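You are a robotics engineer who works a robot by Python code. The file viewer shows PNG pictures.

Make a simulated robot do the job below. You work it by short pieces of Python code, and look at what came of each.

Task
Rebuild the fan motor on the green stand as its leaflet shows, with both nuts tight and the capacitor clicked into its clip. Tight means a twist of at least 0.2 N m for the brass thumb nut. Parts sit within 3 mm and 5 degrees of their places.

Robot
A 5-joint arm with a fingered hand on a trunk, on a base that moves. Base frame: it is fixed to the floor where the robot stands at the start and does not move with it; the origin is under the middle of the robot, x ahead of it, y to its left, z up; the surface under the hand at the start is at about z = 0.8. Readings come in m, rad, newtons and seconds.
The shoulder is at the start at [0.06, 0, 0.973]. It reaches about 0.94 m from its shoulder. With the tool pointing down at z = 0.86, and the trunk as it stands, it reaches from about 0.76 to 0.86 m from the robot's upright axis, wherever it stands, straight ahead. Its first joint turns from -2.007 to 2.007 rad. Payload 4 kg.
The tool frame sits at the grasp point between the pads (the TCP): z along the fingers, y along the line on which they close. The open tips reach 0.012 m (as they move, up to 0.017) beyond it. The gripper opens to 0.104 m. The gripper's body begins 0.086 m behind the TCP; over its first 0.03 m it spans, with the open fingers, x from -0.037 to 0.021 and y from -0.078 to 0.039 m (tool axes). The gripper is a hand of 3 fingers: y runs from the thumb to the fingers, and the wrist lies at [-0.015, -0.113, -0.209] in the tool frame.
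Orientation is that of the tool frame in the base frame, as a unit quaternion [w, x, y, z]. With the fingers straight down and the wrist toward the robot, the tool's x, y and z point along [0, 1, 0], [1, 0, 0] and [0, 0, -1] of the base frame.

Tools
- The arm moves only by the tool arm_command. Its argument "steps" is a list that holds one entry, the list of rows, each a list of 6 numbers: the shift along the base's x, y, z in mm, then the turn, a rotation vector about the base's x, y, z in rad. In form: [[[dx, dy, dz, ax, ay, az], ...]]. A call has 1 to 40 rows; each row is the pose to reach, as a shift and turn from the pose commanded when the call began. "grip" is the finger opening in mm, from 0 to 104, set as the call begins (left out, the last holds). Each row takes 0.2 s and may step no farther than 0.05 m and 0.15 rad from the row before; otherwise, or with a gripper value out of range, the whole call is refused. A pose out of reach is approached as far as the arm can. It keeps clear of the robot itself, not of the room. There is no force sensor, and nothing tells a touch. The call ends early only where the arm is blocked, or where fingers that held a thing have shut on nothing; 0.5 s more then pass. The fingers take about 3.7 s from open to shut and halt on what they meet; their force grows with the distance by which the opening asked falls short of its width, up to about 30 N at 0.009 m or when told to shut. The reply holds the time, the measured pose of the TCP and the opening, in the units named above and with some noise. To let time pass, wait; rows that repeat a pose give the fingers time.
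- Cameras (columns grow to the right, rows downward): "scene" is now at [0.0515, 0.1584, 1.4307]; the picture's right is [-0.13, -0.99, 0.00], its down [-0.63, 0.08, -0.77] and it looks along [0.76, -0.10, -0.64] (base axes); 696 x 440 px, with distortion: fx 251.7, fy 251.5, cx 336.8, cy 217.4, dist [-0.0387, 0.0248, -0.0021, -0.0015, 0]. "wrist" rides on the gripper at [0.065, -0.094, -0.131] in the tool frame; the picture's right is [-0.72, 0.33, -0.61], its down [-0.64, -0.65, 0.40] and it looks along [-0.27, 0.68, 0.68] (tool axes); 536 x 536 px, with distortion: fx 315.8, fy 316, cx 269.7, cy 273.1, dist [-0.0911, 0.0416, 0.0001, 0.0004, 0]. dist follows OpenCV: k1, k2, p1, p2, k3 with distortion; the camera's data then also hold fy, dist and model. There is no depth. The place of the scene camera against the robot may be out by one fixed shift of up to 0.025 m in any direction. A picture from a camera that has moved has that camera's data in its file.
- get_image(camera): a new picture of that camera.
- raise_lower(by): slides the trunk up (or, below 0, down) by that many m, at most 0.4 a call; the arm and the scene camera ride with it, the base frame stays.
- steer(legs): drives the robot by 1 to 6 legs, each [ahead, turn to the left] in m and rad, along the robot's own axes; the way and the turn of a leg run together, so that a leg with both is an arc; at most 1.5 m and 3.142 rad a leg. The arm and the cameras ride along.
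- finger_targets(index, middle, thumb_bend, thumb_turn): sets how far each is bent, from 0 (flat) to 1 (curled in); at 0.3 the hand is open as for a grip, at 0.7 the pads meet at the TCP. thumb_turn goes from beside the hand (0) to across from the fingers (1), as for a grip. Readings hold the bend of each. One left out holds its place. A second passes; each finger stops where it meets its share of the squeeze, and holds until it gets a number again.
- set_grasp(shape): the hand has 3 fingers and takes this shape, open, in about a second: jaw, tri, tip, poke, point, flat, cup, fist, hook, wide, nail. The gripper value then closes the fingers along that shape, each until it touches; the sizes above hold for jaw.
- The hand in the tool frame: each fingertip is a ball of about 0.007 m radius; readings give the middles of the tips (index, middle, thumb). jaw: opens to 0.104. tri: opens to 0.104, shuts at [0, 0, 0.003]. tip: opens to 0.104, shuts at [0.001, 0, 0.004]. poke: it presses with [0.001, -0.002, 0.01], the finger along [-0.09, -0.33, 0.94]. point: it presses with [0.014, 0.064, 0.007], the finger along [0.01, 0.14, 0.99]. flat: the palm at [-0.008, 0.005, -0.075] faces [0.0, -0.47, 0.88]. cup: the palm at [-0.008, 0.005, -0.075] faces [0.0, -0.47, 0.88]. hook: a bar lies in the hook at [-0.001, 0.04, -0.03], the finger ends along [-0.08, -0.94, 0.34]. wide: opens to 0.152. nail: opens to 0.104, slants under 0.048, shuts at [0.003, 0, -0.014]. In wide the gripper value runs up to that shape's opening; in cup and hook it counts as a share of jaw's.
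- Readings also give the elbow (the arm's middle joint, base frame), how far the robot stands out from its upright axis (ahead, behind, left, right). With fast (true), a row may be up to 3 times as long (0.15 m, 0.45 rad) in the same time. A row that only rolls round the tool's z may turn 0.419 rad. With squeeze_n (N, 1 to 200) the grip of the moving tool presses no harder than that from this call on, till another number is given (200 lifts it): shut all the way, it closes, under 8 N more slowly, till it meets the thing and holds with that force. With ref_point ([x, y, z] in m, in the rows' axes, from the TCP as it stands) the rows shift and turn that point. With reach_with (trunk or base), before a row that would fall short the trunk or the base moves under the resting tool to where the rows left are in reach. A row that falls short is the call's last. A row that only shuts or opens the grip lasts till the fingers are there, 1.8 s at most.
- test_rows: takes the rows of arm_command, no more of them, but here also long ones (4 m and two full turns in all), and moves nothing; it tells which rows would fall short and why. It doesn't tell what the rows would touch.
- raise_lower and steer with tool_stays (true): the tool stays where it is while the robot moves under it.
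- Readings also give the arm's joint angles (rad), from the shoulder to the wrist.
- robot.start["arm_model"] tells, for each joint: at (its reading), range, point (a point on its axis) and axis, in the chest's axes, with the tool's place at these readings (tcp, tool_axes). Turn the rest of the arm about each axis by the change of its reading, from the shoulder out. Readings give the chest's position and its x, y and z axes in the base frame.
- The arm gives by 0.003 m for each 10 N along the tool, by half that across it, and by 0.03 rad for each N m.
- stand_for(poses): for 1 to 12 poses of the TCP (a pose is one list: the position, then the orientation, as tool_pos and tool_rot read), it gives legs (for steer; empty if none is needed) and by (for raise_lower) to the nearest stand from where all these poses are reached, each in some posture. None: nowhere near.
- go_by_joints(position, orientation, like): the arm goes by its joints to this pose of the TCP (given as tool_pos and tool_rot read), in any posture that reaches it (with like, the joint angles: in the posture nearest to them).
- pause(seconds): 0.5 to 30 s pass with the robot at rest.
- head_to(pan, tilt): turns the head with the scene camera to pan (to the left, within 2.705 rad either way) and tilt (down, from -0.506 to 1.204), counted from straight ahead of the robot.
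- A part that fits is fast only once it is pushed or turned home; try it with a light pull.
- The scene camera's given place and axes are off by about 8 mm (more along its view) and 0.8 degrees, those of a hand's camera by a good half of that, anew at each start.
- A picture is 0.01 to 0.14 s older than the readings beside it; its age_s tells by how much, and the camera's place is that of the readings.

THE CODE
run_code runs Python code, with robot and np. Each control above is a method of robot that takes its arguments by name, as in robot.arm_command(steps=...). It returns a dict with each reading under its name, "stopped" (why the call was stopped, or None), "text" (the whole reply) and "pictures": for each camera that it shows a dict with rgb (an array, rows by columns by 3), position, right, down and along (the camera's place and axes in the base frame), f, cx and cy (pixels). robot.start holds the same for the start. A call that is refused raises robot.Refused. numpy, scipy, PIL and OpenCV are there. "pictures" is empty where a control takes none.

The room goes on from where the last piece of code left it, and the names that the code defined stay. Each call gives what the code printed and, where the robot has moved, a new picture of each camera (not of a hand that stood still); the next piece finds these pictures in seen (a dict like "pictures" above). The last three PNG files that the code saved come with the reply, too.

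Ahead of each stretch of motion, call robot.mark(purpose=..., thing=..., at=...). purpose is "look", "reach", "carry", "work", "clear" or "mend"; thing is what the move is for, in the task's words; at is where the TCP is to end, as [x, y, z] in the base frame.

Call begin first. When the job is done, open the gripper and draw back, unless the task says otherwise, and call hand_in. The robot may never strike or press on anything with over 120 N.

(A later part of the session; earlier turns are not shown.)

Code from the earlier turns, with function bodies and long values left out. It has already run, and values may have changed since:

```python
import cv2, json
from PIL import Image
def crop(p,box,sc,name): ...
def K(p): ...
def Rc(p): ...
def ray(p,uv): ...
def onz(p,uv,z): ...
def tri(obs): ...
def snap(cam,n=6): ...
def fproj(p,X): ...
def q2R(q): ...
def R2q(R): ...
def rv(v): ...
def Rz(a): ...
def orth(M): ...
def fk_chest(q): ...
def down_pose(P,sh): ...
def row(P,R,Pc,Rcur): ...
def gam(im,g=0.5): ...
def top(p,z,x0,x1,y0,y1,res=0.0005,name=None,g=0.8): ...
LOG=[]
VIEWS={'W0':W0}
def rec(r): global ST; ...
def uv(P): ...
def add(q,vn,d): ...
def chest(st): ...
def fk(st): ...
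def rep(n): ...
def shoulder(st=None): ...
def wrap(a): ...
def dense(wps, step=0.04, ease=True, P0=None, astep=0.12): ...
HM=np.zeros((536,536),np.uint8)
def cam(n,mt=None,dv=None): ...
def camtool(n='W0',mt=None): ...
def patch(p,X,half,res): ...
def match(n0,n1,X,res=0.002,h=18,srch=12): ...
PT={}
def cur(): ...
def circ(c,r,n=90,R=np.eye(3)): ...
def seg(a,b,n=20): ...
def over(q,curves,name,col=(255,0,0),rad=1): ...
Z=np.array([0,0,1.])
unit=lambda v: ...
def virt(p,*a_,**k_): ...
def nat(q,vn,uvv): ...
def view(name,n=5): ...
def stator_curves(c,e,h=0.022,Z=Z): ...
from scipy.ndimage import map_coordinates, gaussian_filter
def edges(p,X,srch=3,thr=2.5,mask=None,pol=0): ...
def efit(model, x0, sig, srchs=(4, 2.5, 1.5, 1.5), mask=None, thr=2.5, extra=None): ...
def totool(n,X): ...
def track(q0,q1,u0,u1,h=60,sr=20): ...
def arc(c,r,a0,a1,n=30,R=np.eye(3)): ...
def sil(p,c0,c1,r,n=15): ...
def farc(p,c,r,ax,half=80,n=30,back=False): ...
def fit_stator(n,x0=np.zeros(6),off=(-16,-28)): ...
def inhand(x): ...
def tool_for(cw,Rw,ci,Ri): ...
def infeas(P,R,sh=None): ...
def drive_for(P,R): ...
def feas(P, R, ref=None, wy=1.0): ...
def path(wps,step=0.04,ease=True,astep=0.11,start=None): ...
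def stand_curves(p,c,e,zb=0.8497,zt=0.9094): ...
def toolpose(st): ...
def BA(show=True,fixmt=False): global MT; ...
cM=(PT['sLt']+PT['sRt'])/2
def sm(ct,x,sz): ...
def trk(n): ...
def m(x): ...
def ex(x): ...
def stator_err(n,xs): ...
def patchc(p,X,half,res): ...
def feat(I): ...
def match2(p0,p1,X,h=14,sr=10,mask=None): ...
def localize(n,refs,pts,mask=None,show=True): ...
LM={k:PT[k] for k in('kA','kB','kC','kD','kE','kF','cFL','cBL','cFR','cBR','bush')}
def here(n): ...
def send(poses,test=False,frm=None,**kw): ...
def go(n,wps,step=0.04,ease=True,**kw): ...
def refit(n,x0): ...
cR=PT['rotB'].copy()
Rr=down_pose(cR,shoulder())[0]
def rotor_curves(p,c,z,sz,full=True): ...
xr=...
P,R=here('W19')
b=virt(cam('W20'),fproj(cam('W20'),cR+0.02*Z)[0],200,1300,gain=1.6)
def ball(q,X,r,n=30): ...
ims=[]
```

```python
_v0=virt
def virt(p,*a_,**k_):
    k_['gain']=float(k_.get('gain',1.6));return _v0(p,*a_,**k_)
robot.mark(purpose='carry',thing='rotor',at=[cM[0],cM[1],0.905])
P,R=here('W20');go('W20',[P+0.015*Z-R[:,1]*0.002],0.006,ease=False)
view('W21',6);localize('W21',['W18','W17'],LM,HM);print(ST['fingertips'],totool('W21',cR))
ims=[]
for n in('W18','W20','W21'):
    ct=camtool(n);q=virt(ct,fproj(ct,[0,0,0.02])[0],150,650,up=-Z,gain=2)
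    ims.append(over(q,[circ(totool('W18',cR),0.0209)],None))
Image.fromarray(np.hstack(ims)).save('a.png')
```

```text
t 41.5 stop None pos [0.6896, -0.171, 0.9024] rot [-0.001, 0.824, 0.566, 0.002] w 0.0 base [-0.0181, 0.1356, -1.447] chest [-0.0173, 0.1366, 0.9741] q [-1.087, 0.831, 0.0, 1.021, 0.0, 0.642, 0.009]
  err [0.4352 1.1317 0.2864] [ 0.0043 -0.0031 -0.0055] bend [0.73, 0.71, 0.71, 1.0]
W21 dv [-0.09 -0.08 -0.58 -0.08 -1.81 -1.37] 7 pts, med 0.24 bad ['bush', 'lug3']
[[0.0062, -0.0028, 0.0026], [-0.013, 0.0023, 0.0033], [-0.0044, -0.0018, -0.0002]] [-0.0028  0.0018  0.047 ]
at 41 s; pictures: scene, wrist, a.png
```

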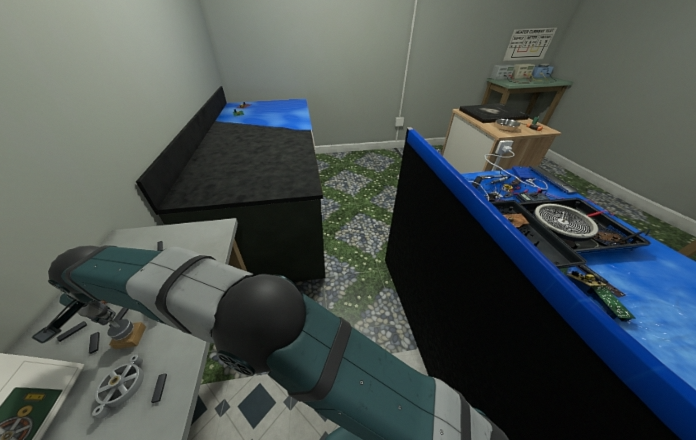

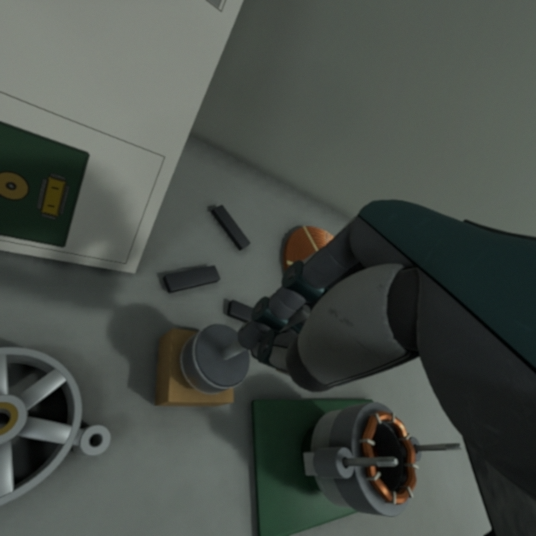

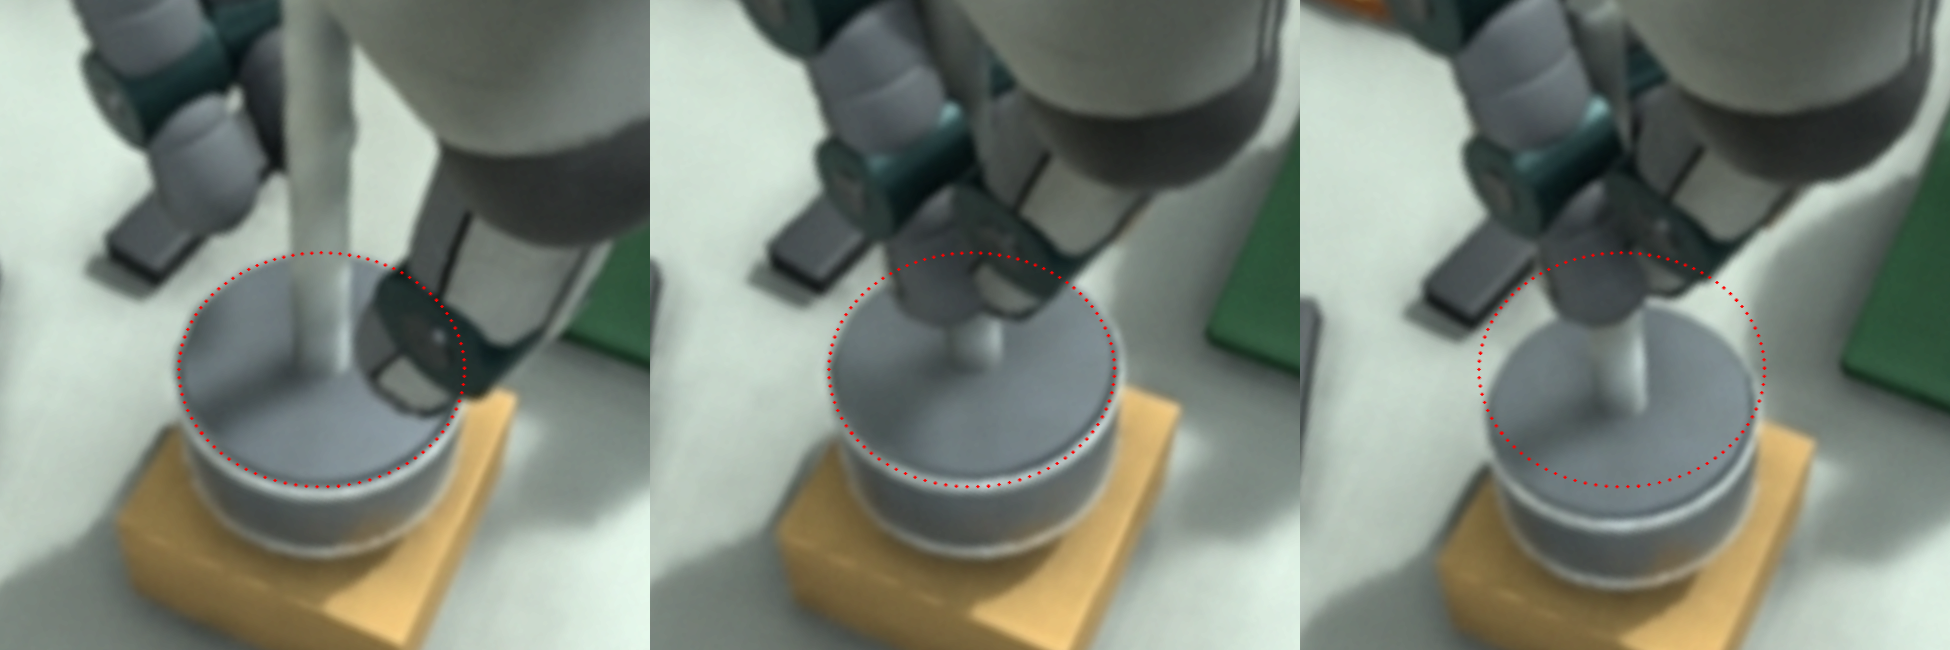

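```python
robot.mark(purpose='mend',thing='rotor',at=[cR[0],cR[1],0.895])
P,R=here('W21');go('W21',[P-R[:,1]*0.001],grip=16)
rec(robot.pause(seconds=0.5))
view('W22',6);localize('W22',['W18','W17'],LM,HM);print(ST['fingertips'],ST['bend'],totool('W22',cR))
b=virt(cam('W22'),fproj(cam('W22'),cR+0.02*Z)[0],200,1100,gain=1.8)
over(b,rotor_curves(b,xr[:3],Z,xr[3:])+sil(b,cR,PT['rotT'],0.004)+[PT['blk'][None]],'b.png');
```

```text
t 42.1 stop None pos [0.6888, -0.1712, 0.9037] rot [-0.002, 0.822, 0.569, -0.002] w 0.0078 base [-0.0181, 0.1356, -1.447] chest [-0.0175, 0.1367, 0.9741] q [-1.086, 0.834, 0.0, 1.009, 0.0, 0.658, -0.002]
  err [ 0.1358 -0.7508  2.0507] [0.0008 0.0052 0.0007] bend [0.71, 0.7, 0.67, 1.0]
t 42.8 stop None pos [0.6897, -0.1696, 0.9031] rot [-0.002, 0.822, 0.569, -0.002] w 0.0161 base [-0.0181, 0.1356, -1.447] chest [-0.0172, 0.1367, 0.9741] q [-1.087, 0.836, 0.0, 1.009, 0.0, 0.656, -0.002]
W22 dv [-0.49 -1.09 -0.15 -0.33 -0.45 -1.01] 6 pts, med 0.53 bad ['bush', 'lug2', 'lug3']
[[0.0061, 0.0155, 0.0038], [-0.011, 0.0161, 0.0046], [-0.0001, -0.0155, 0.0026]] [0.63, 0.63, 0.64, 1.0] [-0.002   0.0025  0.0479]
at 43 s; pictures: scene, wrist, b.png
```

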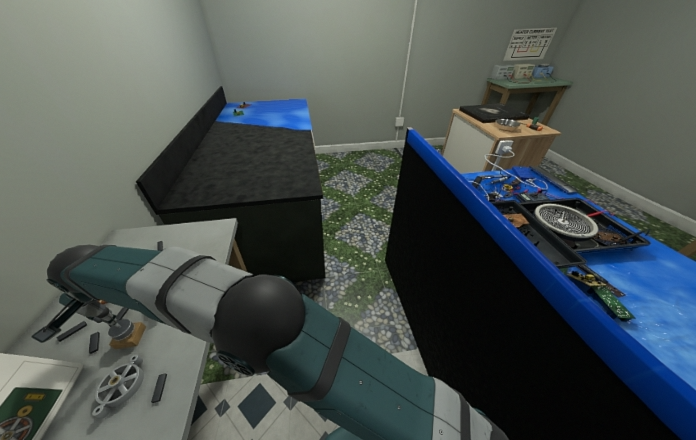

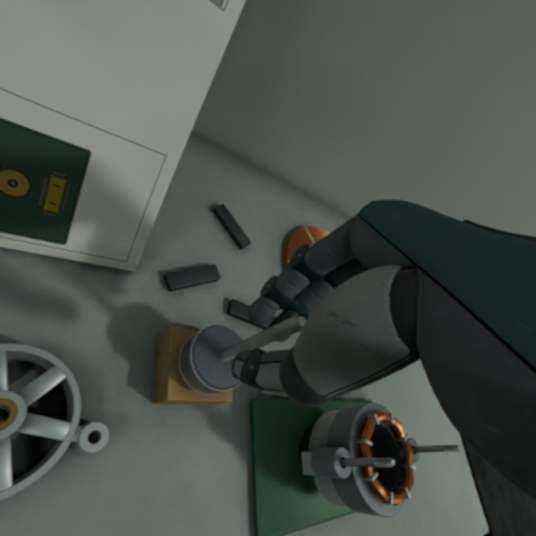

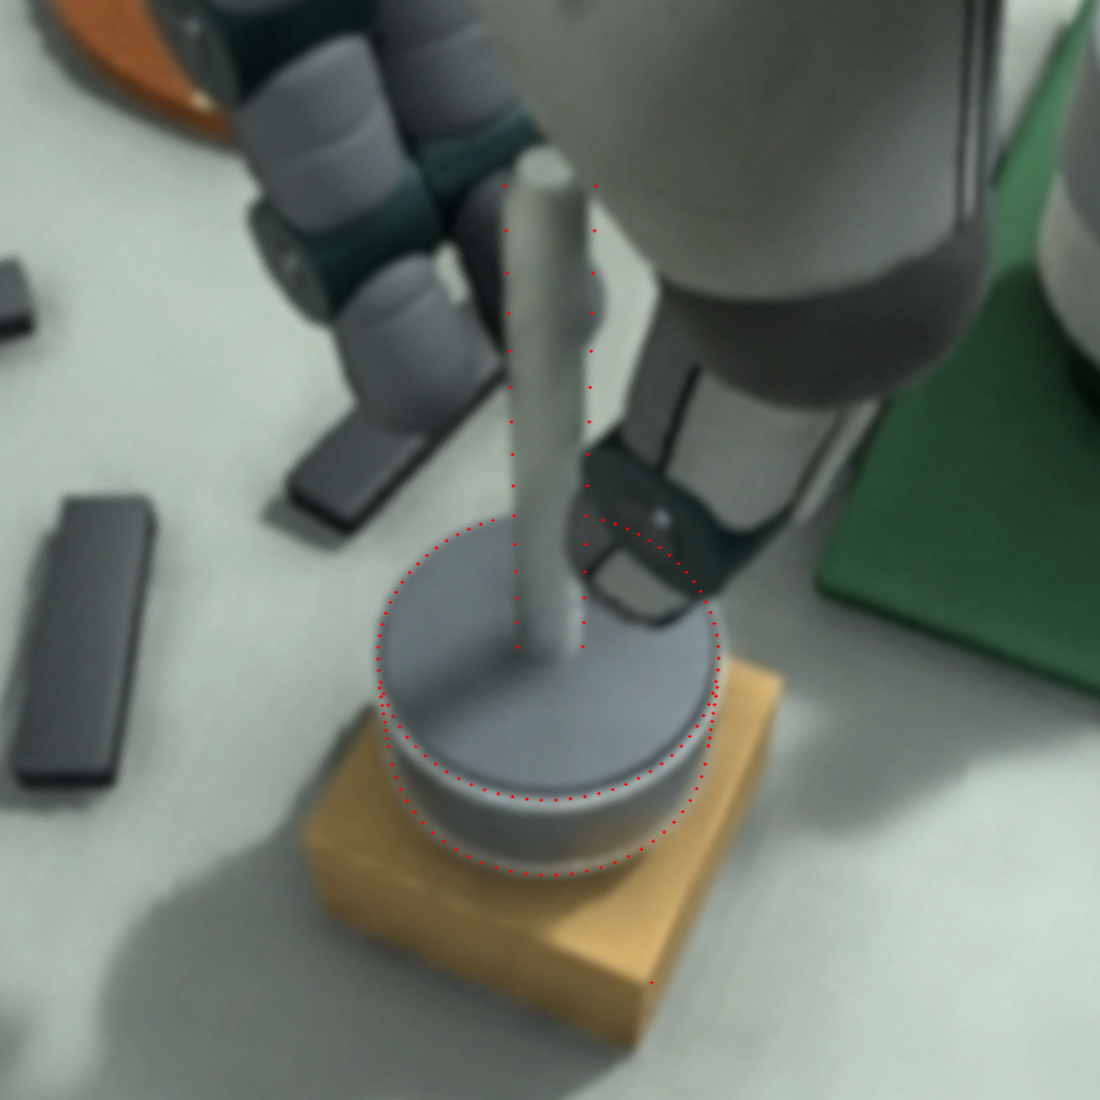

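```python
for k in('bush','lug2','lug3','lug1'):LM.pop(k)
LM['blk']=PT['blk']
b17=virt(cam('W17'),fproj(cam('W17'),cR+0.03*Z)[0],260,1300)
for k,(u_,z_) in dict(b4a=((262,745),.8058),b4b=((338,520),.8058),blk2=((866,798),.8285),leaf=((135,858),.804)).items():LM[k]=onz(b17,u_,z_)
rec(robot.set_grasp(shape='tip'));print(ST['fingertips'],ST['bend'])
g=cR-Rr[:,0]*0.002;g[2]=0.893
go(None,[g],0.004,ease=False,grip=18)
print(ST['fingertips'],ST['bend'])
def settle(tol=0.0012,n=6):
    for i in range(n):
        w=ST['width'];r=robot.pause(seconds=0.5)
        globals()['ST']={k:v for k,v in r.items() if k not in('pictures','text')};LOG.append(ST)
        if abs(ST['width']-w)<tol:break
    print('settled t',ST['t'],ST['width'],ST['fingertips'],ST['bend'])
if abs(ST['width']-0.018)>0.002: send([cur()],grip=18)
view('W23',6);localize('W23',['W18','W17'],LM,HM);print(ST['fingertips'],ST['bend'],totool('W23',cR))
b=virt(cam('W23'),fproj(cam('W23'),cR+0.02*Z)[0],200,1100,gain=1.8)
over(b,rotor_curves(b,xr[:3],Z,xr[3:])+sil(b,cR,PT['rotT'],0.004)+[PT['blk'][None]],'b.png');
```

```text
t 43.7 stop None pos [0.6897, -0.1697, 0.903] rot [-0.002, 0.822, 0.569, -0.001] w 0.0981 base [-0.0181, 0.1356, -1.447] chest [-0.0172, 0.1367, 0.9741] q [-1.087, 0.836, 0.0, 1.009, 0.0, 0.656, -0.002]
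[[0.0008, 0.058, 0.0023], [-0.0088, -0.0044, -0.0433], [0.0008, -0.0584, 0.0019]] [0.3, 0.9, 0.34, 0.98]
t 44.8 stop None pos [0.6907, -0.1742, 0.8931] rot [0.001, 0.823, 0.568, -0.001] w 0.0397 base [-0.0181, 0.1356, -1.447] chest [-0.0172, 0.1367, 0.9741] q [-1.082, 0.848, 0.0, 1.016, 0.0, 0.63, -0.003]
  err [0.8838 1.1013 0.1972] [-0.0025 -0.0005  0.0038] bend [0.54, 0.93, 0.48, 1.0]
[[0.0002, 0.0277, 0.0036], [-0.0091, -0.003, -0.0472], [0.0, -0.0271, 0.0039]] [0.54, 0.93, 0.48, 1.0]
t 45.6 stop None pos [0.6912, -0.1742, 0.8926] rot [0.001, 0.823, 0.568, -0.001] w 0.0163 base [-0.0181, 0.1356, -1.447] chest [-0.0172, 0.1367, 0.9741] q [-1.082, 0.85, 0.0, 1.016, 0.0, 0.63, -0.003]
  err [ 0.2076  0.0257 -0.9439] [ 0.0005  0.0013 -0.    ] bend [0.64, 0.93, 0.64, 1.0]
W23 dv [-0.41 -1.27  0.02 -1.06 -0.75  1.09] 8 pts, med 0.1 bad ['cFR']
[[-0.0001, 0.0136, 0.0038], [-0.0086, -0.0035, -0.0477], [-0.0001, -0.0146, 0.0029]] [0.64, 0.93, 0.64, 1.0] [ 0.002  -0.0007  0.0374]
at 46 s; pictures: scene, wrist, b.png
```

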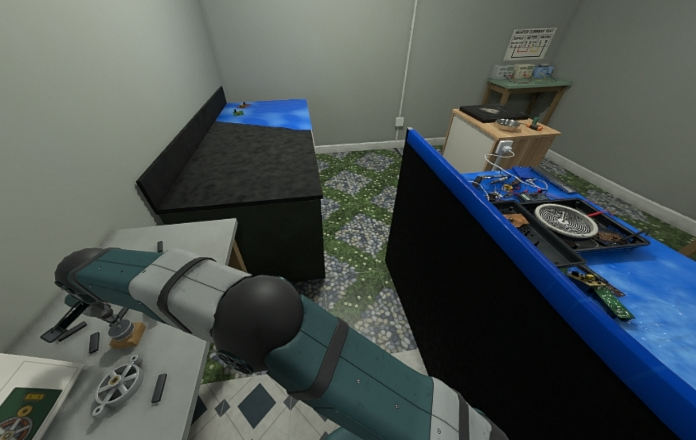

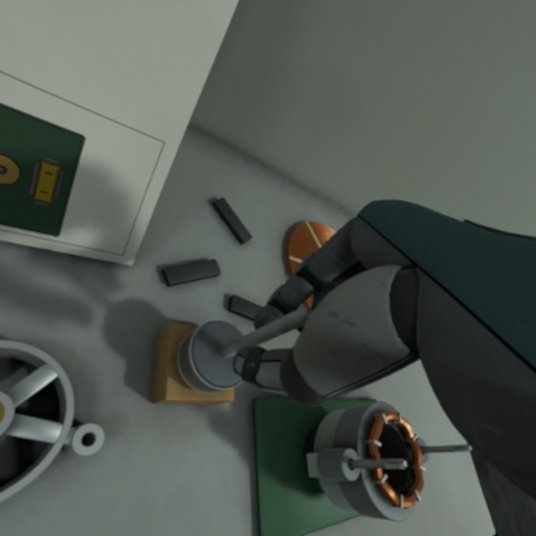

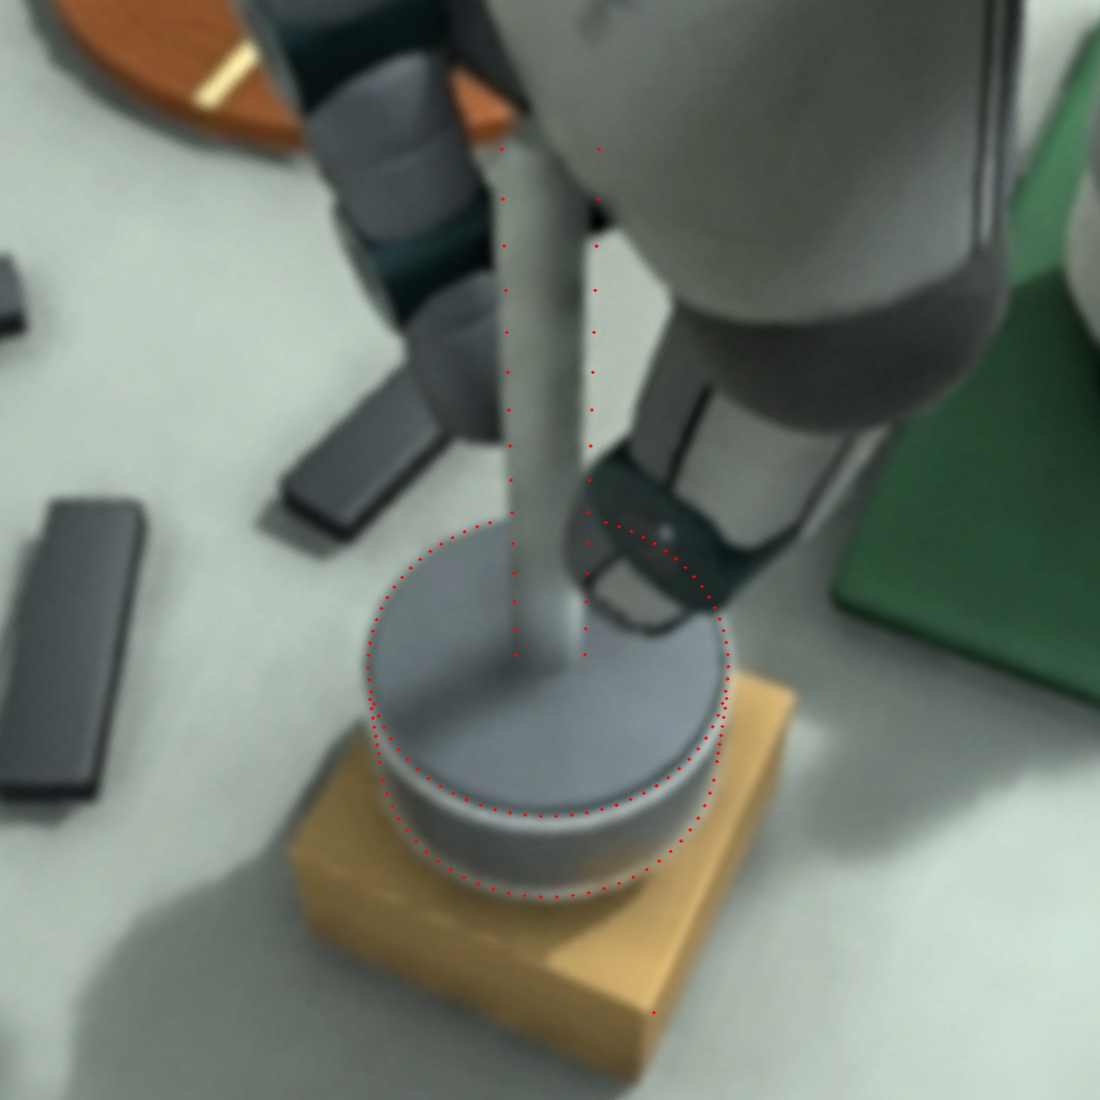

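```python
g=xr[:3]+Rr[:,1]*0.0004;g[2]=0.9045
go('W23',[g],0.006,ease=False)
view('W24',6);localize('W24',['W18','W17','W22'],LM,HM);print(ST['fingertips'],ST['bend'],totool('W24',xr[:3]))
HMC=np.zeros((536,536),np.uint8)
cv2.fillPoly(HMC,[np.array([(228,375),(232,350),(248,340),(250,305),(290,270),(370,190),(536,215),(536,536),(480,500),(415,395),(310,420),(270,398),(240,390)])],1)
def fit_rotor(n,c0,z0=np.array([0,0,-1.]),szsig=0.0006,L=(0.05,0.07),mask=HMC,name='b.png',tsig=.03,psig=.003):
    ct=camtool(n);cn=dict(ct);cn['mask']=None
    def m(x):
        z=unit(np.array([x[3],x[4],-1]));c=x[:3]
        return [(ct,k) for k in rotor_curves(ct,c,z,[.0213,.0197,.004,.0207])]+[(cn,k) for k in sil(ct,c+L[0]*z,c+L[1]*z,0.0039)]
    x=efit(m,np.r_[c0,z0[:2]],[psig,psig,szsig,tsig,tsig],mask=mask,srchs=(3,2,1.2,1.2))
    q=virt(ct,fproj(ct,[0,0,0.02])[0],170,1100,up=-Z,gain=2);over(q,[k for _,k in m(x)],name);return x
x=fit_rotor('W24',totool('W24',xr[:3]));print('shaft at tips',x[:2]+x[3:]*(x[2]-0.0035))
```

```text
t 46.7 stop None pos [0.689, -0.1727, 0.9059] rot [0.001, 0.823, 0.568, 0.0] w 0.0164 base [-0.0181, 0.1356, -1.447] chest [-0.0172, 0.1367, 0.974] q [-1.084, 0.834, 0.0, 1.007, 0.0, 0.654, -0.002]
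  err [-1.7169  0.8763  1.0201] [-0.0015 -0.0005  0.0016] bend [0.63, 0.92, 0.64, 1.0]
W24 dv [ 0.09 -0.26  0.66 -1.81  1.92  0.34] 8 pts, med 0.17 bad ['leaf']
[[0.0001, 0.0158, 0.0045], [-0.0091, -0.0033, -0.0461], [0.0002, -0.0171, 0.0028]] [0.63, 0.92, 0.64, 1.0] [0.0002 0.0014 0.0517]
efit n 116 med 0.12 x [ 0.0013  0.0002  0.049  -0.0013  0.0029] sd*1e3 [0.15 0.24 0.54 3.78 5.15]
shaft at tips [0.0013 0.0003]
at 47 s; pictures: scene, wrist, b.png
```

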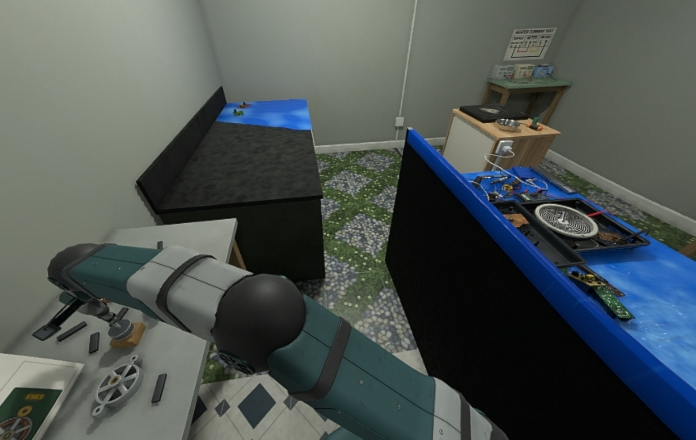

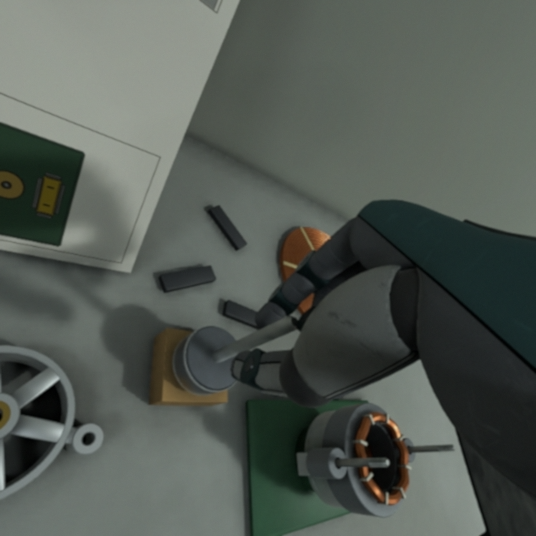

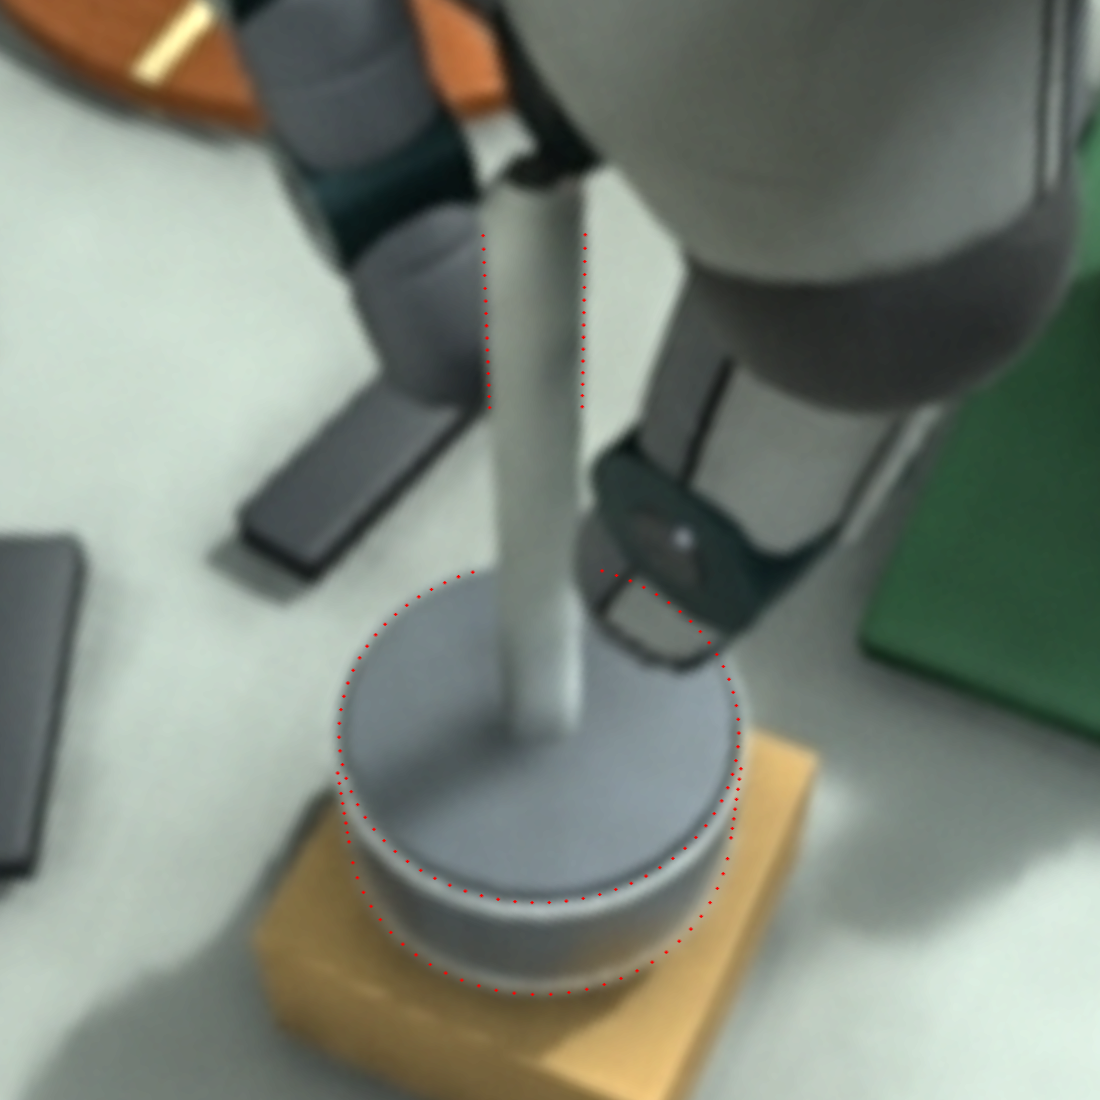

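```python
P,R=here('W24');go('W24',[P+R[:,0]*0.0003+R[:,1]*0.0013],grip=0,squeeze_n=12)
settle()
view('W25',6);localize('W25',['W18','W17','W22'],LM,HM);print(ST['fingertips'],ST['bend'],totool('W25',xr[:3]))
def fit_rotor(n,c0,z0=np.array([0,0,-1.]),szsig=0.0003,L=(0.058,0.07),mask=HMC,name='b.png',tsig=.03,psig=.003,pin=None):
    ct=camtool(n);cn=dict(ct);cn['mask']=None
    def m(x):
        z=unit(np.array([x[3],x[4],-1]));c=x[:3]
        return [(ct,k) for k in rotor_curves(ct,c,z,[.0215,.0199,.004,.02095])]+[(cn,k) for k in sil(ct,c+L[0]*z,c+L[1]*z,0.0039)[1:]+sil(ct,c+.003*z,c+.012*z,0.0039,6)]
    ex=None if pin is None else (lambda x:(x[:2]+x[3:]*(x[2]-pin[2])-pin[:2])/0.0004)
    x=efit(m,np.r_[c0,z0[:2]],[psig,psig,szsig,tsig,tsig],mask=mask,srchs=(4,3,2,1.2,1.2),extra=ex)
    q=virt(ct,fproj(ct,[0,0,0.02])[0],170,1100,up=-Z,gain=2);over(q,[k for _,k in m(x)],name);return x
x=fit_rotor('W25',totool('W25',xr[:3]));print('shaft at tips',x[:2]+x[3:]*(x[2]-0.0035))
```

```text
t 47.4 stop None pos [0.6908, -0.1712, 0.9056] rot [-0.001, 0.825, 0.566, 0.001] w 0.0001 base [-0.0181, 0.1356, -1.447] chest [-0.0172, 0.1367, 0.9741] q [-1.084, 0.84, 0.0, 0.998, 0.0, 0.658, 0.005]
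  err [ 0.1484  1.1663 -1.0299] [ 0.0028 -0.0007 -0.0044] bend [0.65, 0.93, 0.71, 1.0]
settled t 48.4 0.0033 [[0.0021, 0.0084, 0.0045], [-0.0088, -0.003, -0.0539], [0.0003, -0.0086, 0.0034]] [0.68, 0.98, 0.7, 1.0]
W25 dv [-0.43 -0.42  0.91 -1.56  0.58  1.04] 8 pts, med 0.14 bad ['cFR', 'leaf']
[[0.0021, 0.0084, 0.0045], [-0.0088, -0.003, -0.0539], [0.0003, -0.0086, 0.0034]] [0.68, 0.98, 0.7, 1.0] [-0.0004  0.0002  0.0508]
efit n 107 med 0.21 x [ 0.0005 -0.0003  0.0511  0.0402 -0.0714] sd*1e3 [0.11 0.18 0.37 4.16 5.9 ]
shaft at tips [ 0.0024 -0.0037]
at 48 s; pictures: scene, wrist, b.png
```

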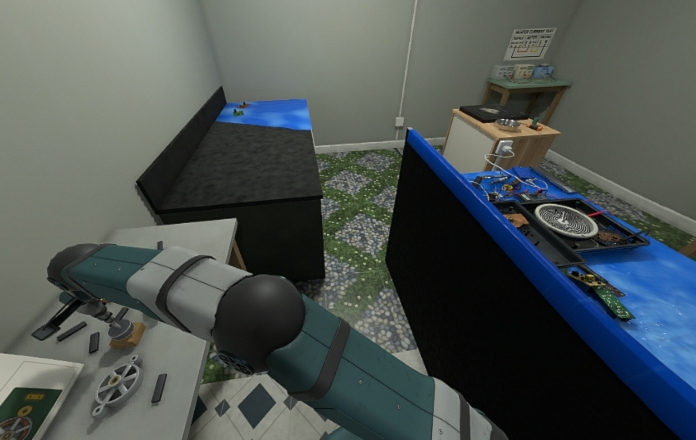

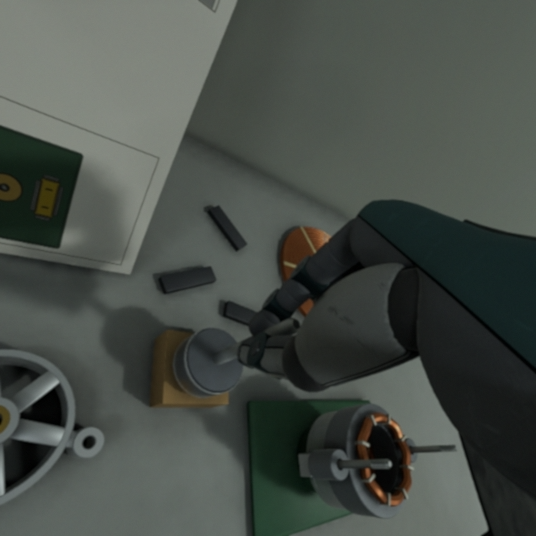

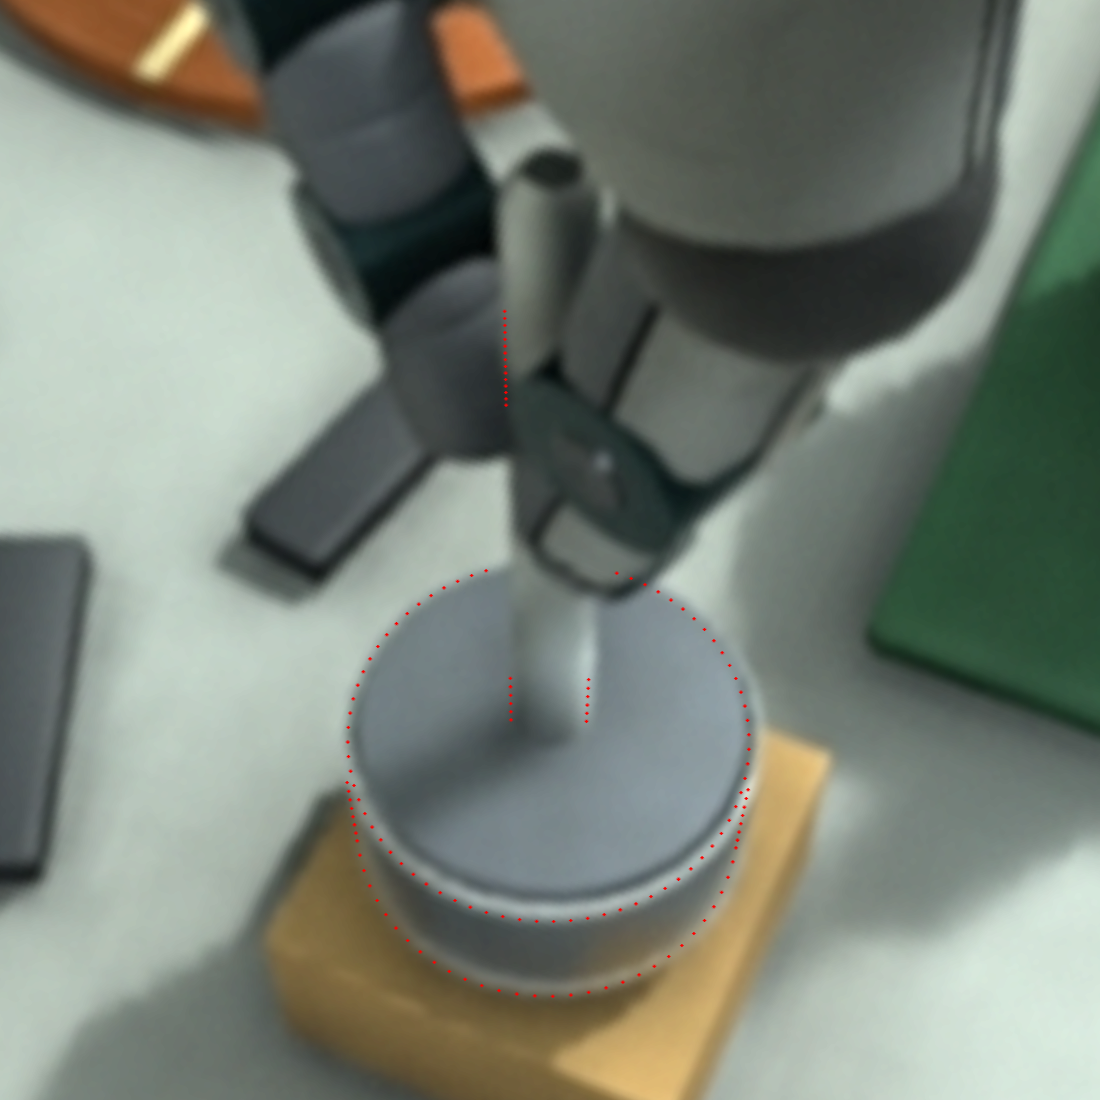

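```python
robot.mark(purpose='carry',thing='rotor',at=[cM[0],cM[1],0.921])
P,R=here('W25');go('W25',[(P+0.014*Z,R)],0.005,ease=False)
view('W26',6);localize('W26',['W18','W17','W22'],LM,HM);print(ST['fingertips'],totool('W26',xr[:3]))
def strip(ns,ctr=[0,0,0.02],fov=170,sz=650,curves=[]):
    ims=[];qs=[]
    for n in ns:
        ct=camtool(n);q=virt(ct,fproj(ct,ctr)[0],fov,sz,up=-Z,gain=2);qs.append(q)
        ims.append(over(q,curves,None))
    Image.fromarray(np.hstack(ims)).save('a.png');return qs
strip(['W24','W25','W26'],curves=[circ(totool('W25',xr[:3]),0.0209)]);
```

```text
t 49.4 stop None pos [0.6899, -0.1733, 0.9206] rot [0.0, 0.825, 0.566, 0.001] w 0.003 base [-0.0181, 0.1356, -1.447] chest [-0.017, 0.1366, 0.974] q [-1.082, 0.833, 0.0, 0.97, 0.0, 0.693, 0.005]
  err [-0.2482 -0.775   0.4604] [ 0.0004 -0.0006 -0.003 ] bend [0.68, 1.0, 0.7, 1.0]
W26 dv [ 0.35 -0.47 -0.11  0.02  0.62 -0.15] 7 pts, med 0.09 bad []
[[0.0021, 0.0084, 0.0045], [-0.0091, -0.0019, -0.0587], [0.0003, -0.0086, 0.0034]] [ 0.0006 -0.0004  0.0651]
at 49 s; pictures: scene, wrist, a.png
```

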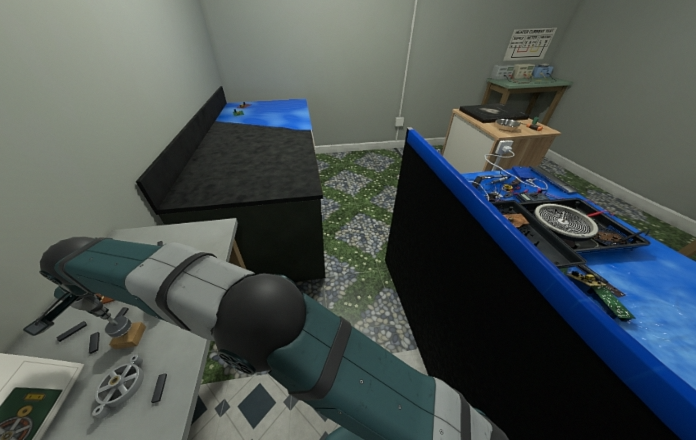

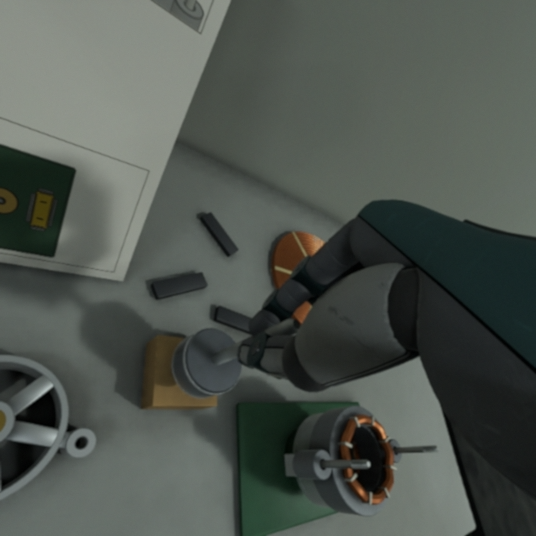

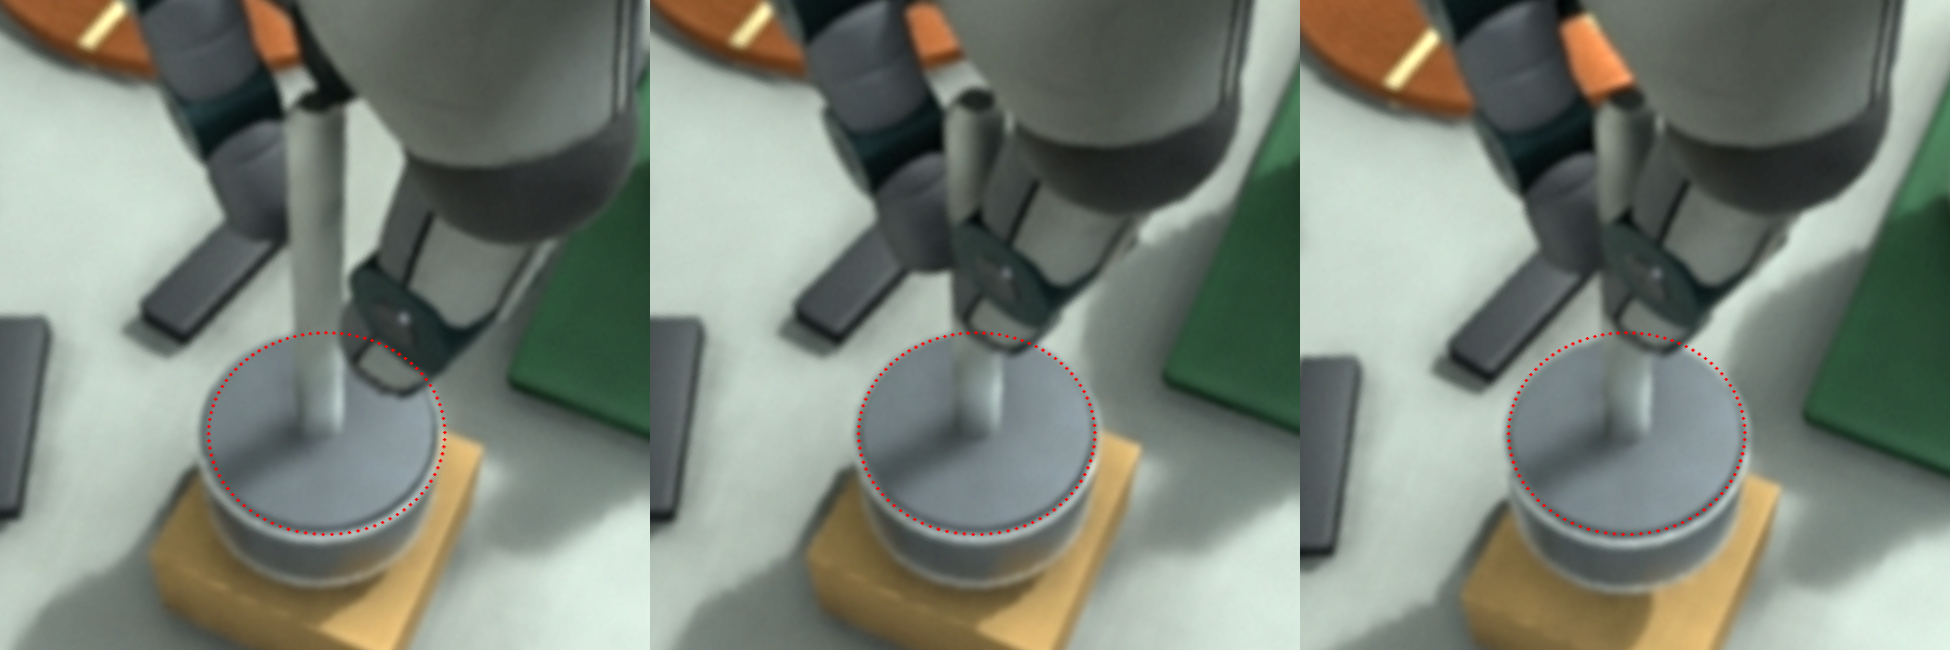

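```python
rec(robot.raise_lower(by=0.077))
view('W27',5);localize('W27',['W18','W17','W12'],LM,HM);print(ST['fingertips'])
cRi=totool('W25',xr[:3])
strip(['W25','W26','W27'],curves=[circ(cRi,0.0209)]);
```

```text
t 50.9 stop None pos [0.6901, -0.1752, 0.9947] rot [0.0, 0.825, 0.566, 0.001] w 0.0035 base [-0.0181, 0.1356, -1.447] chest [-0.016, 0.1352, 1.0496] q [-1.082, 0.834, 0.0, 0.97, 0.0, 0.691, 0.003]
W27 dv [-0.37  0.72  0.61  0.66 -0.09  0.24] 9 pts, med 0.3 bad ['blk', 'leaf']
[[0.0021, 0.0084, 0.0045], [-0.0091, -0.0019, -0.0587], [0.0012, -0.0083, 0.0032]]
at 51 s; pictures: scene, wrist, a.png
```

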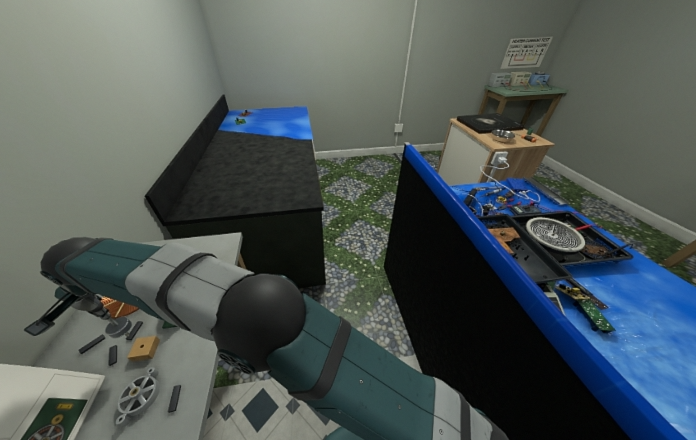

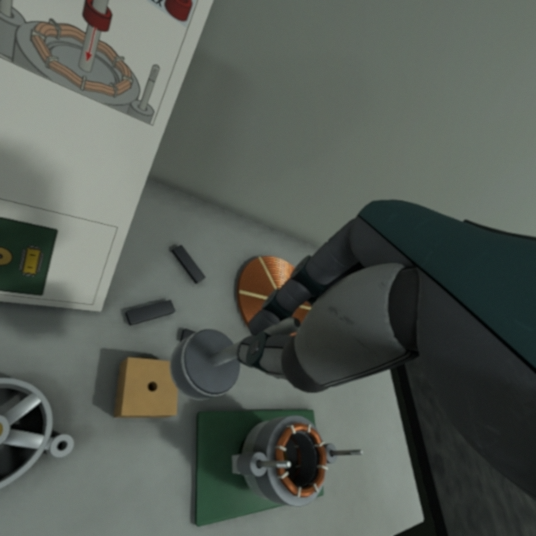

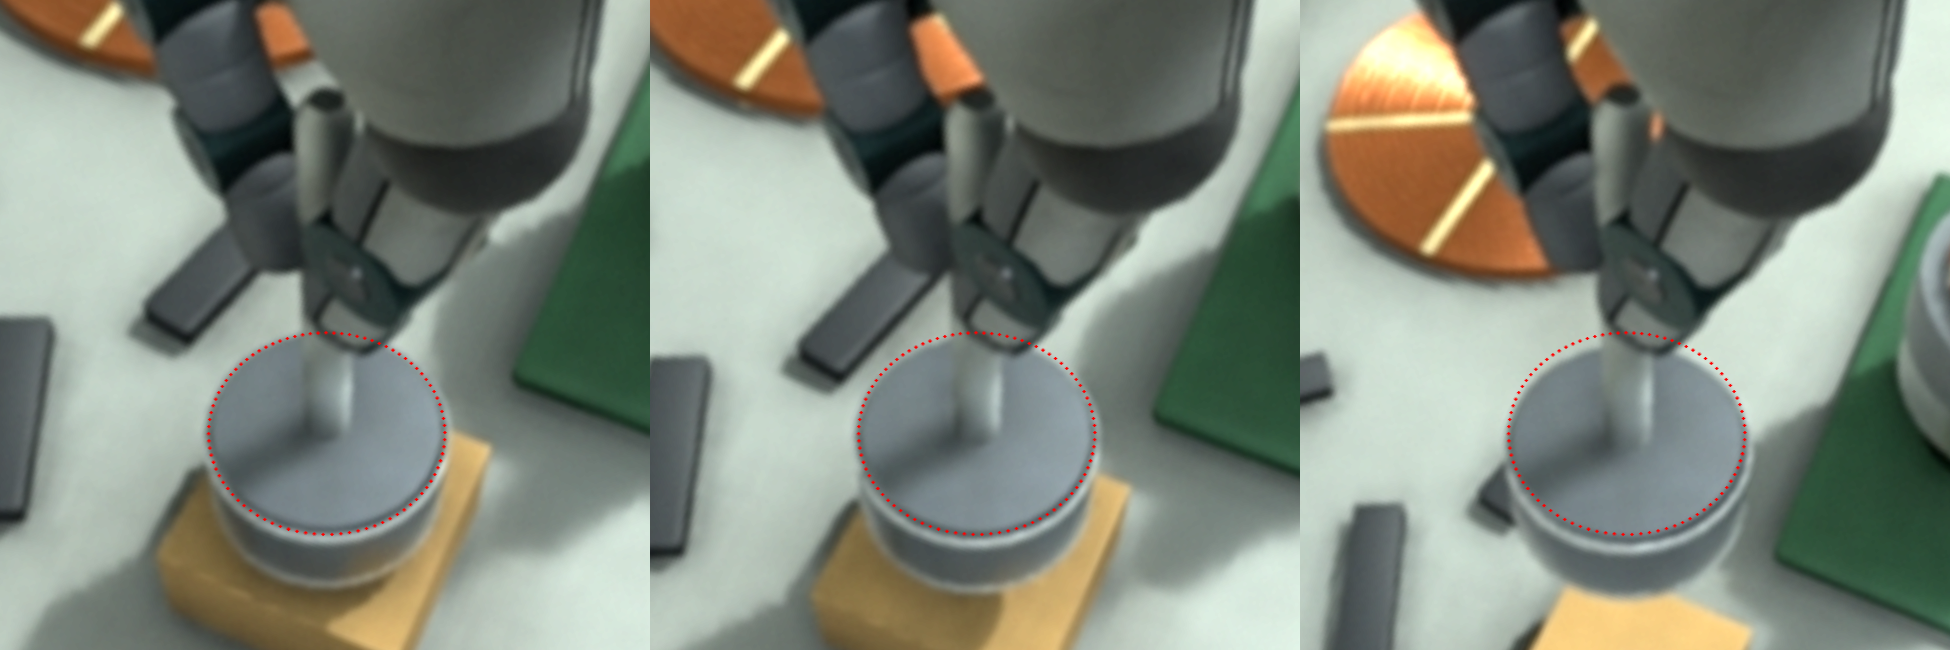

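```python
cB=np.r_[(cM[:2]+PT['bush'][:2])/2,0.8446]
LM.pop('leaf')
go('W27',[[cB[0]+0.002,cB[1]+0.006,0.994],[cB[0],cB[1],0.988],[cB[0],cB[1],0.962]],0.022)
view('W28',6);localize('W28',['W12','W13','W16'],LM,HMC);print(ST['fingertips'])
def ridge(p,X,srch=3):
    # centre of a thin bright line near the curve
    u_=fproj(p,X);t=np.gradient(u_,axis=0);t/=np.linalg.norm(t,axis=1)[:,None];n=np.stack([t[:,1],-t[:,0]],1)
    return u_,n
_edges=edges
def edges(p,X,srch=3,thr=2.5,mask=None,pol=0): return _edges(p,X,srch,thr,mask,p.get('pol',0))
def darkspot(ct,X,r=3.5):
    u0=fproj(ct,X)[0];g=ct['rgb'].astype(float).mean(2);g=gaussian_filter(g,2)-gaussian_filter(g,4)
    k=np.arange(-r,r+.01,.1);A,B=np.meshgrid(k,k);v=map_coordinates(g,[B+u0[1],A+u0[0]],order=3);i=np.unravel_index(v.argmin(),v.shape);return u0+[A[i],B[i]]
def rotor_pose(n,c0):
    ct=camtool(n);u_,nn=ridge(ct,circ(c0,.021));sg=np.sign(((u_-u_.mean(0))*nn).sum());ct['pol']=sg
    x=efit(lambda x:[(ct,circ([x[0],x[1],c0[2]],x[2]))],[c0[0],c0[1],.021],[.003,.003,.0005],mask=HMC,srchs=(4,2.5,1.5,1.5))
    c=np.array([x[0],x[1],c0[2]]);t=onz(ct,darkspot(ct,[0,0,c0[2]-.0762]),c0[2]-.0762);print(n,'core',c*1000,'top',t*1000);return c,t
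RP={n:rotor_pose(n,cRi) for n in('W25','W26','W27','W28')}
def rotor_err(n):
    c,t=RP[n];p=cam(n);z=p['R']@unit(t-c);c=p['P']+p['R']@c;tip=c-0.048*z;print('core-axis',(c-cB)*1000,'tip',(tip-cB)*1000,'axis',z);return c,z,tip
rotor_err('W28')
strip(['W25','W28'],curves=[circ(RP['W28'][0],0.0209),RP['W28'][1][None]]);
```

```text
t 53.2 stop None pos [0.641, -0.3094, 0.9621] rot [-0.002, 0.876, 0.483, 0.001] w 0.0035 base [-0.0181, 0.1356, -1.447] chest [-0.0162, 0.1352, 1.0496] q [-0.888, 0.915, 0.0, 0.92, 0.0, 0.663, 0.005]
  err [ 0.1918  0.9471 -1.1186] [ 0.004   0.0004 -0.0053] bend [0.68, 1.0, 0.69, 1.0]
W28 dv [ 0.15  0.75 -0.09 -0.49 -0.46  0.66] 14 pts, med 0.09 bad ['b3a']
[[0.0021, 0.0084, 0.0045], [-0.0091, -0.0019, -0.0587], [0.0012, -0.0083, 0.0032]]
efit n 69 med 0.07 x [-0.0005  0.0003  0.0211] sd*1e3 [0.09 0.07 0.06]
W25 core [-0.5227  0.2672 50.7764] top [ -1.1448   1.3914 -25.4236]
efit n 68 med 0.14 x [ 0.0002 -0.0005  0.0209] sd*1e3 [0.09 0.08 0.07]
W26 core [ 0.2138 -0.4865 50.7764] top [ -1.4152   1.7925 -25.4236]
efit n 71 med 0.21 x [ 0.0006 -0.0016  0.0209] sd*1e3 [0.09 0.09 0.07]
W27 core [ 0.5761 -1.6045 50.7764] top [ -1.4817   2.5528 -25.4236]
efit n 53 med 0.1 x [ 0.0001 -0.0013  0.0212] sd*1e3 [0.1  0.13 0.1 ]
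W28 core [ 0.0939 -1.2616 50.7764] top [ -0.9479   2.6554 -25.4236]
core-axis [-0.6734  2.6277 65.4133] tip [-2.4063  4.6636 17.4878] axis [ 0.0361 -0.0424  0.9984]
at 53 s; pictures: scene, wrist, a.png
```

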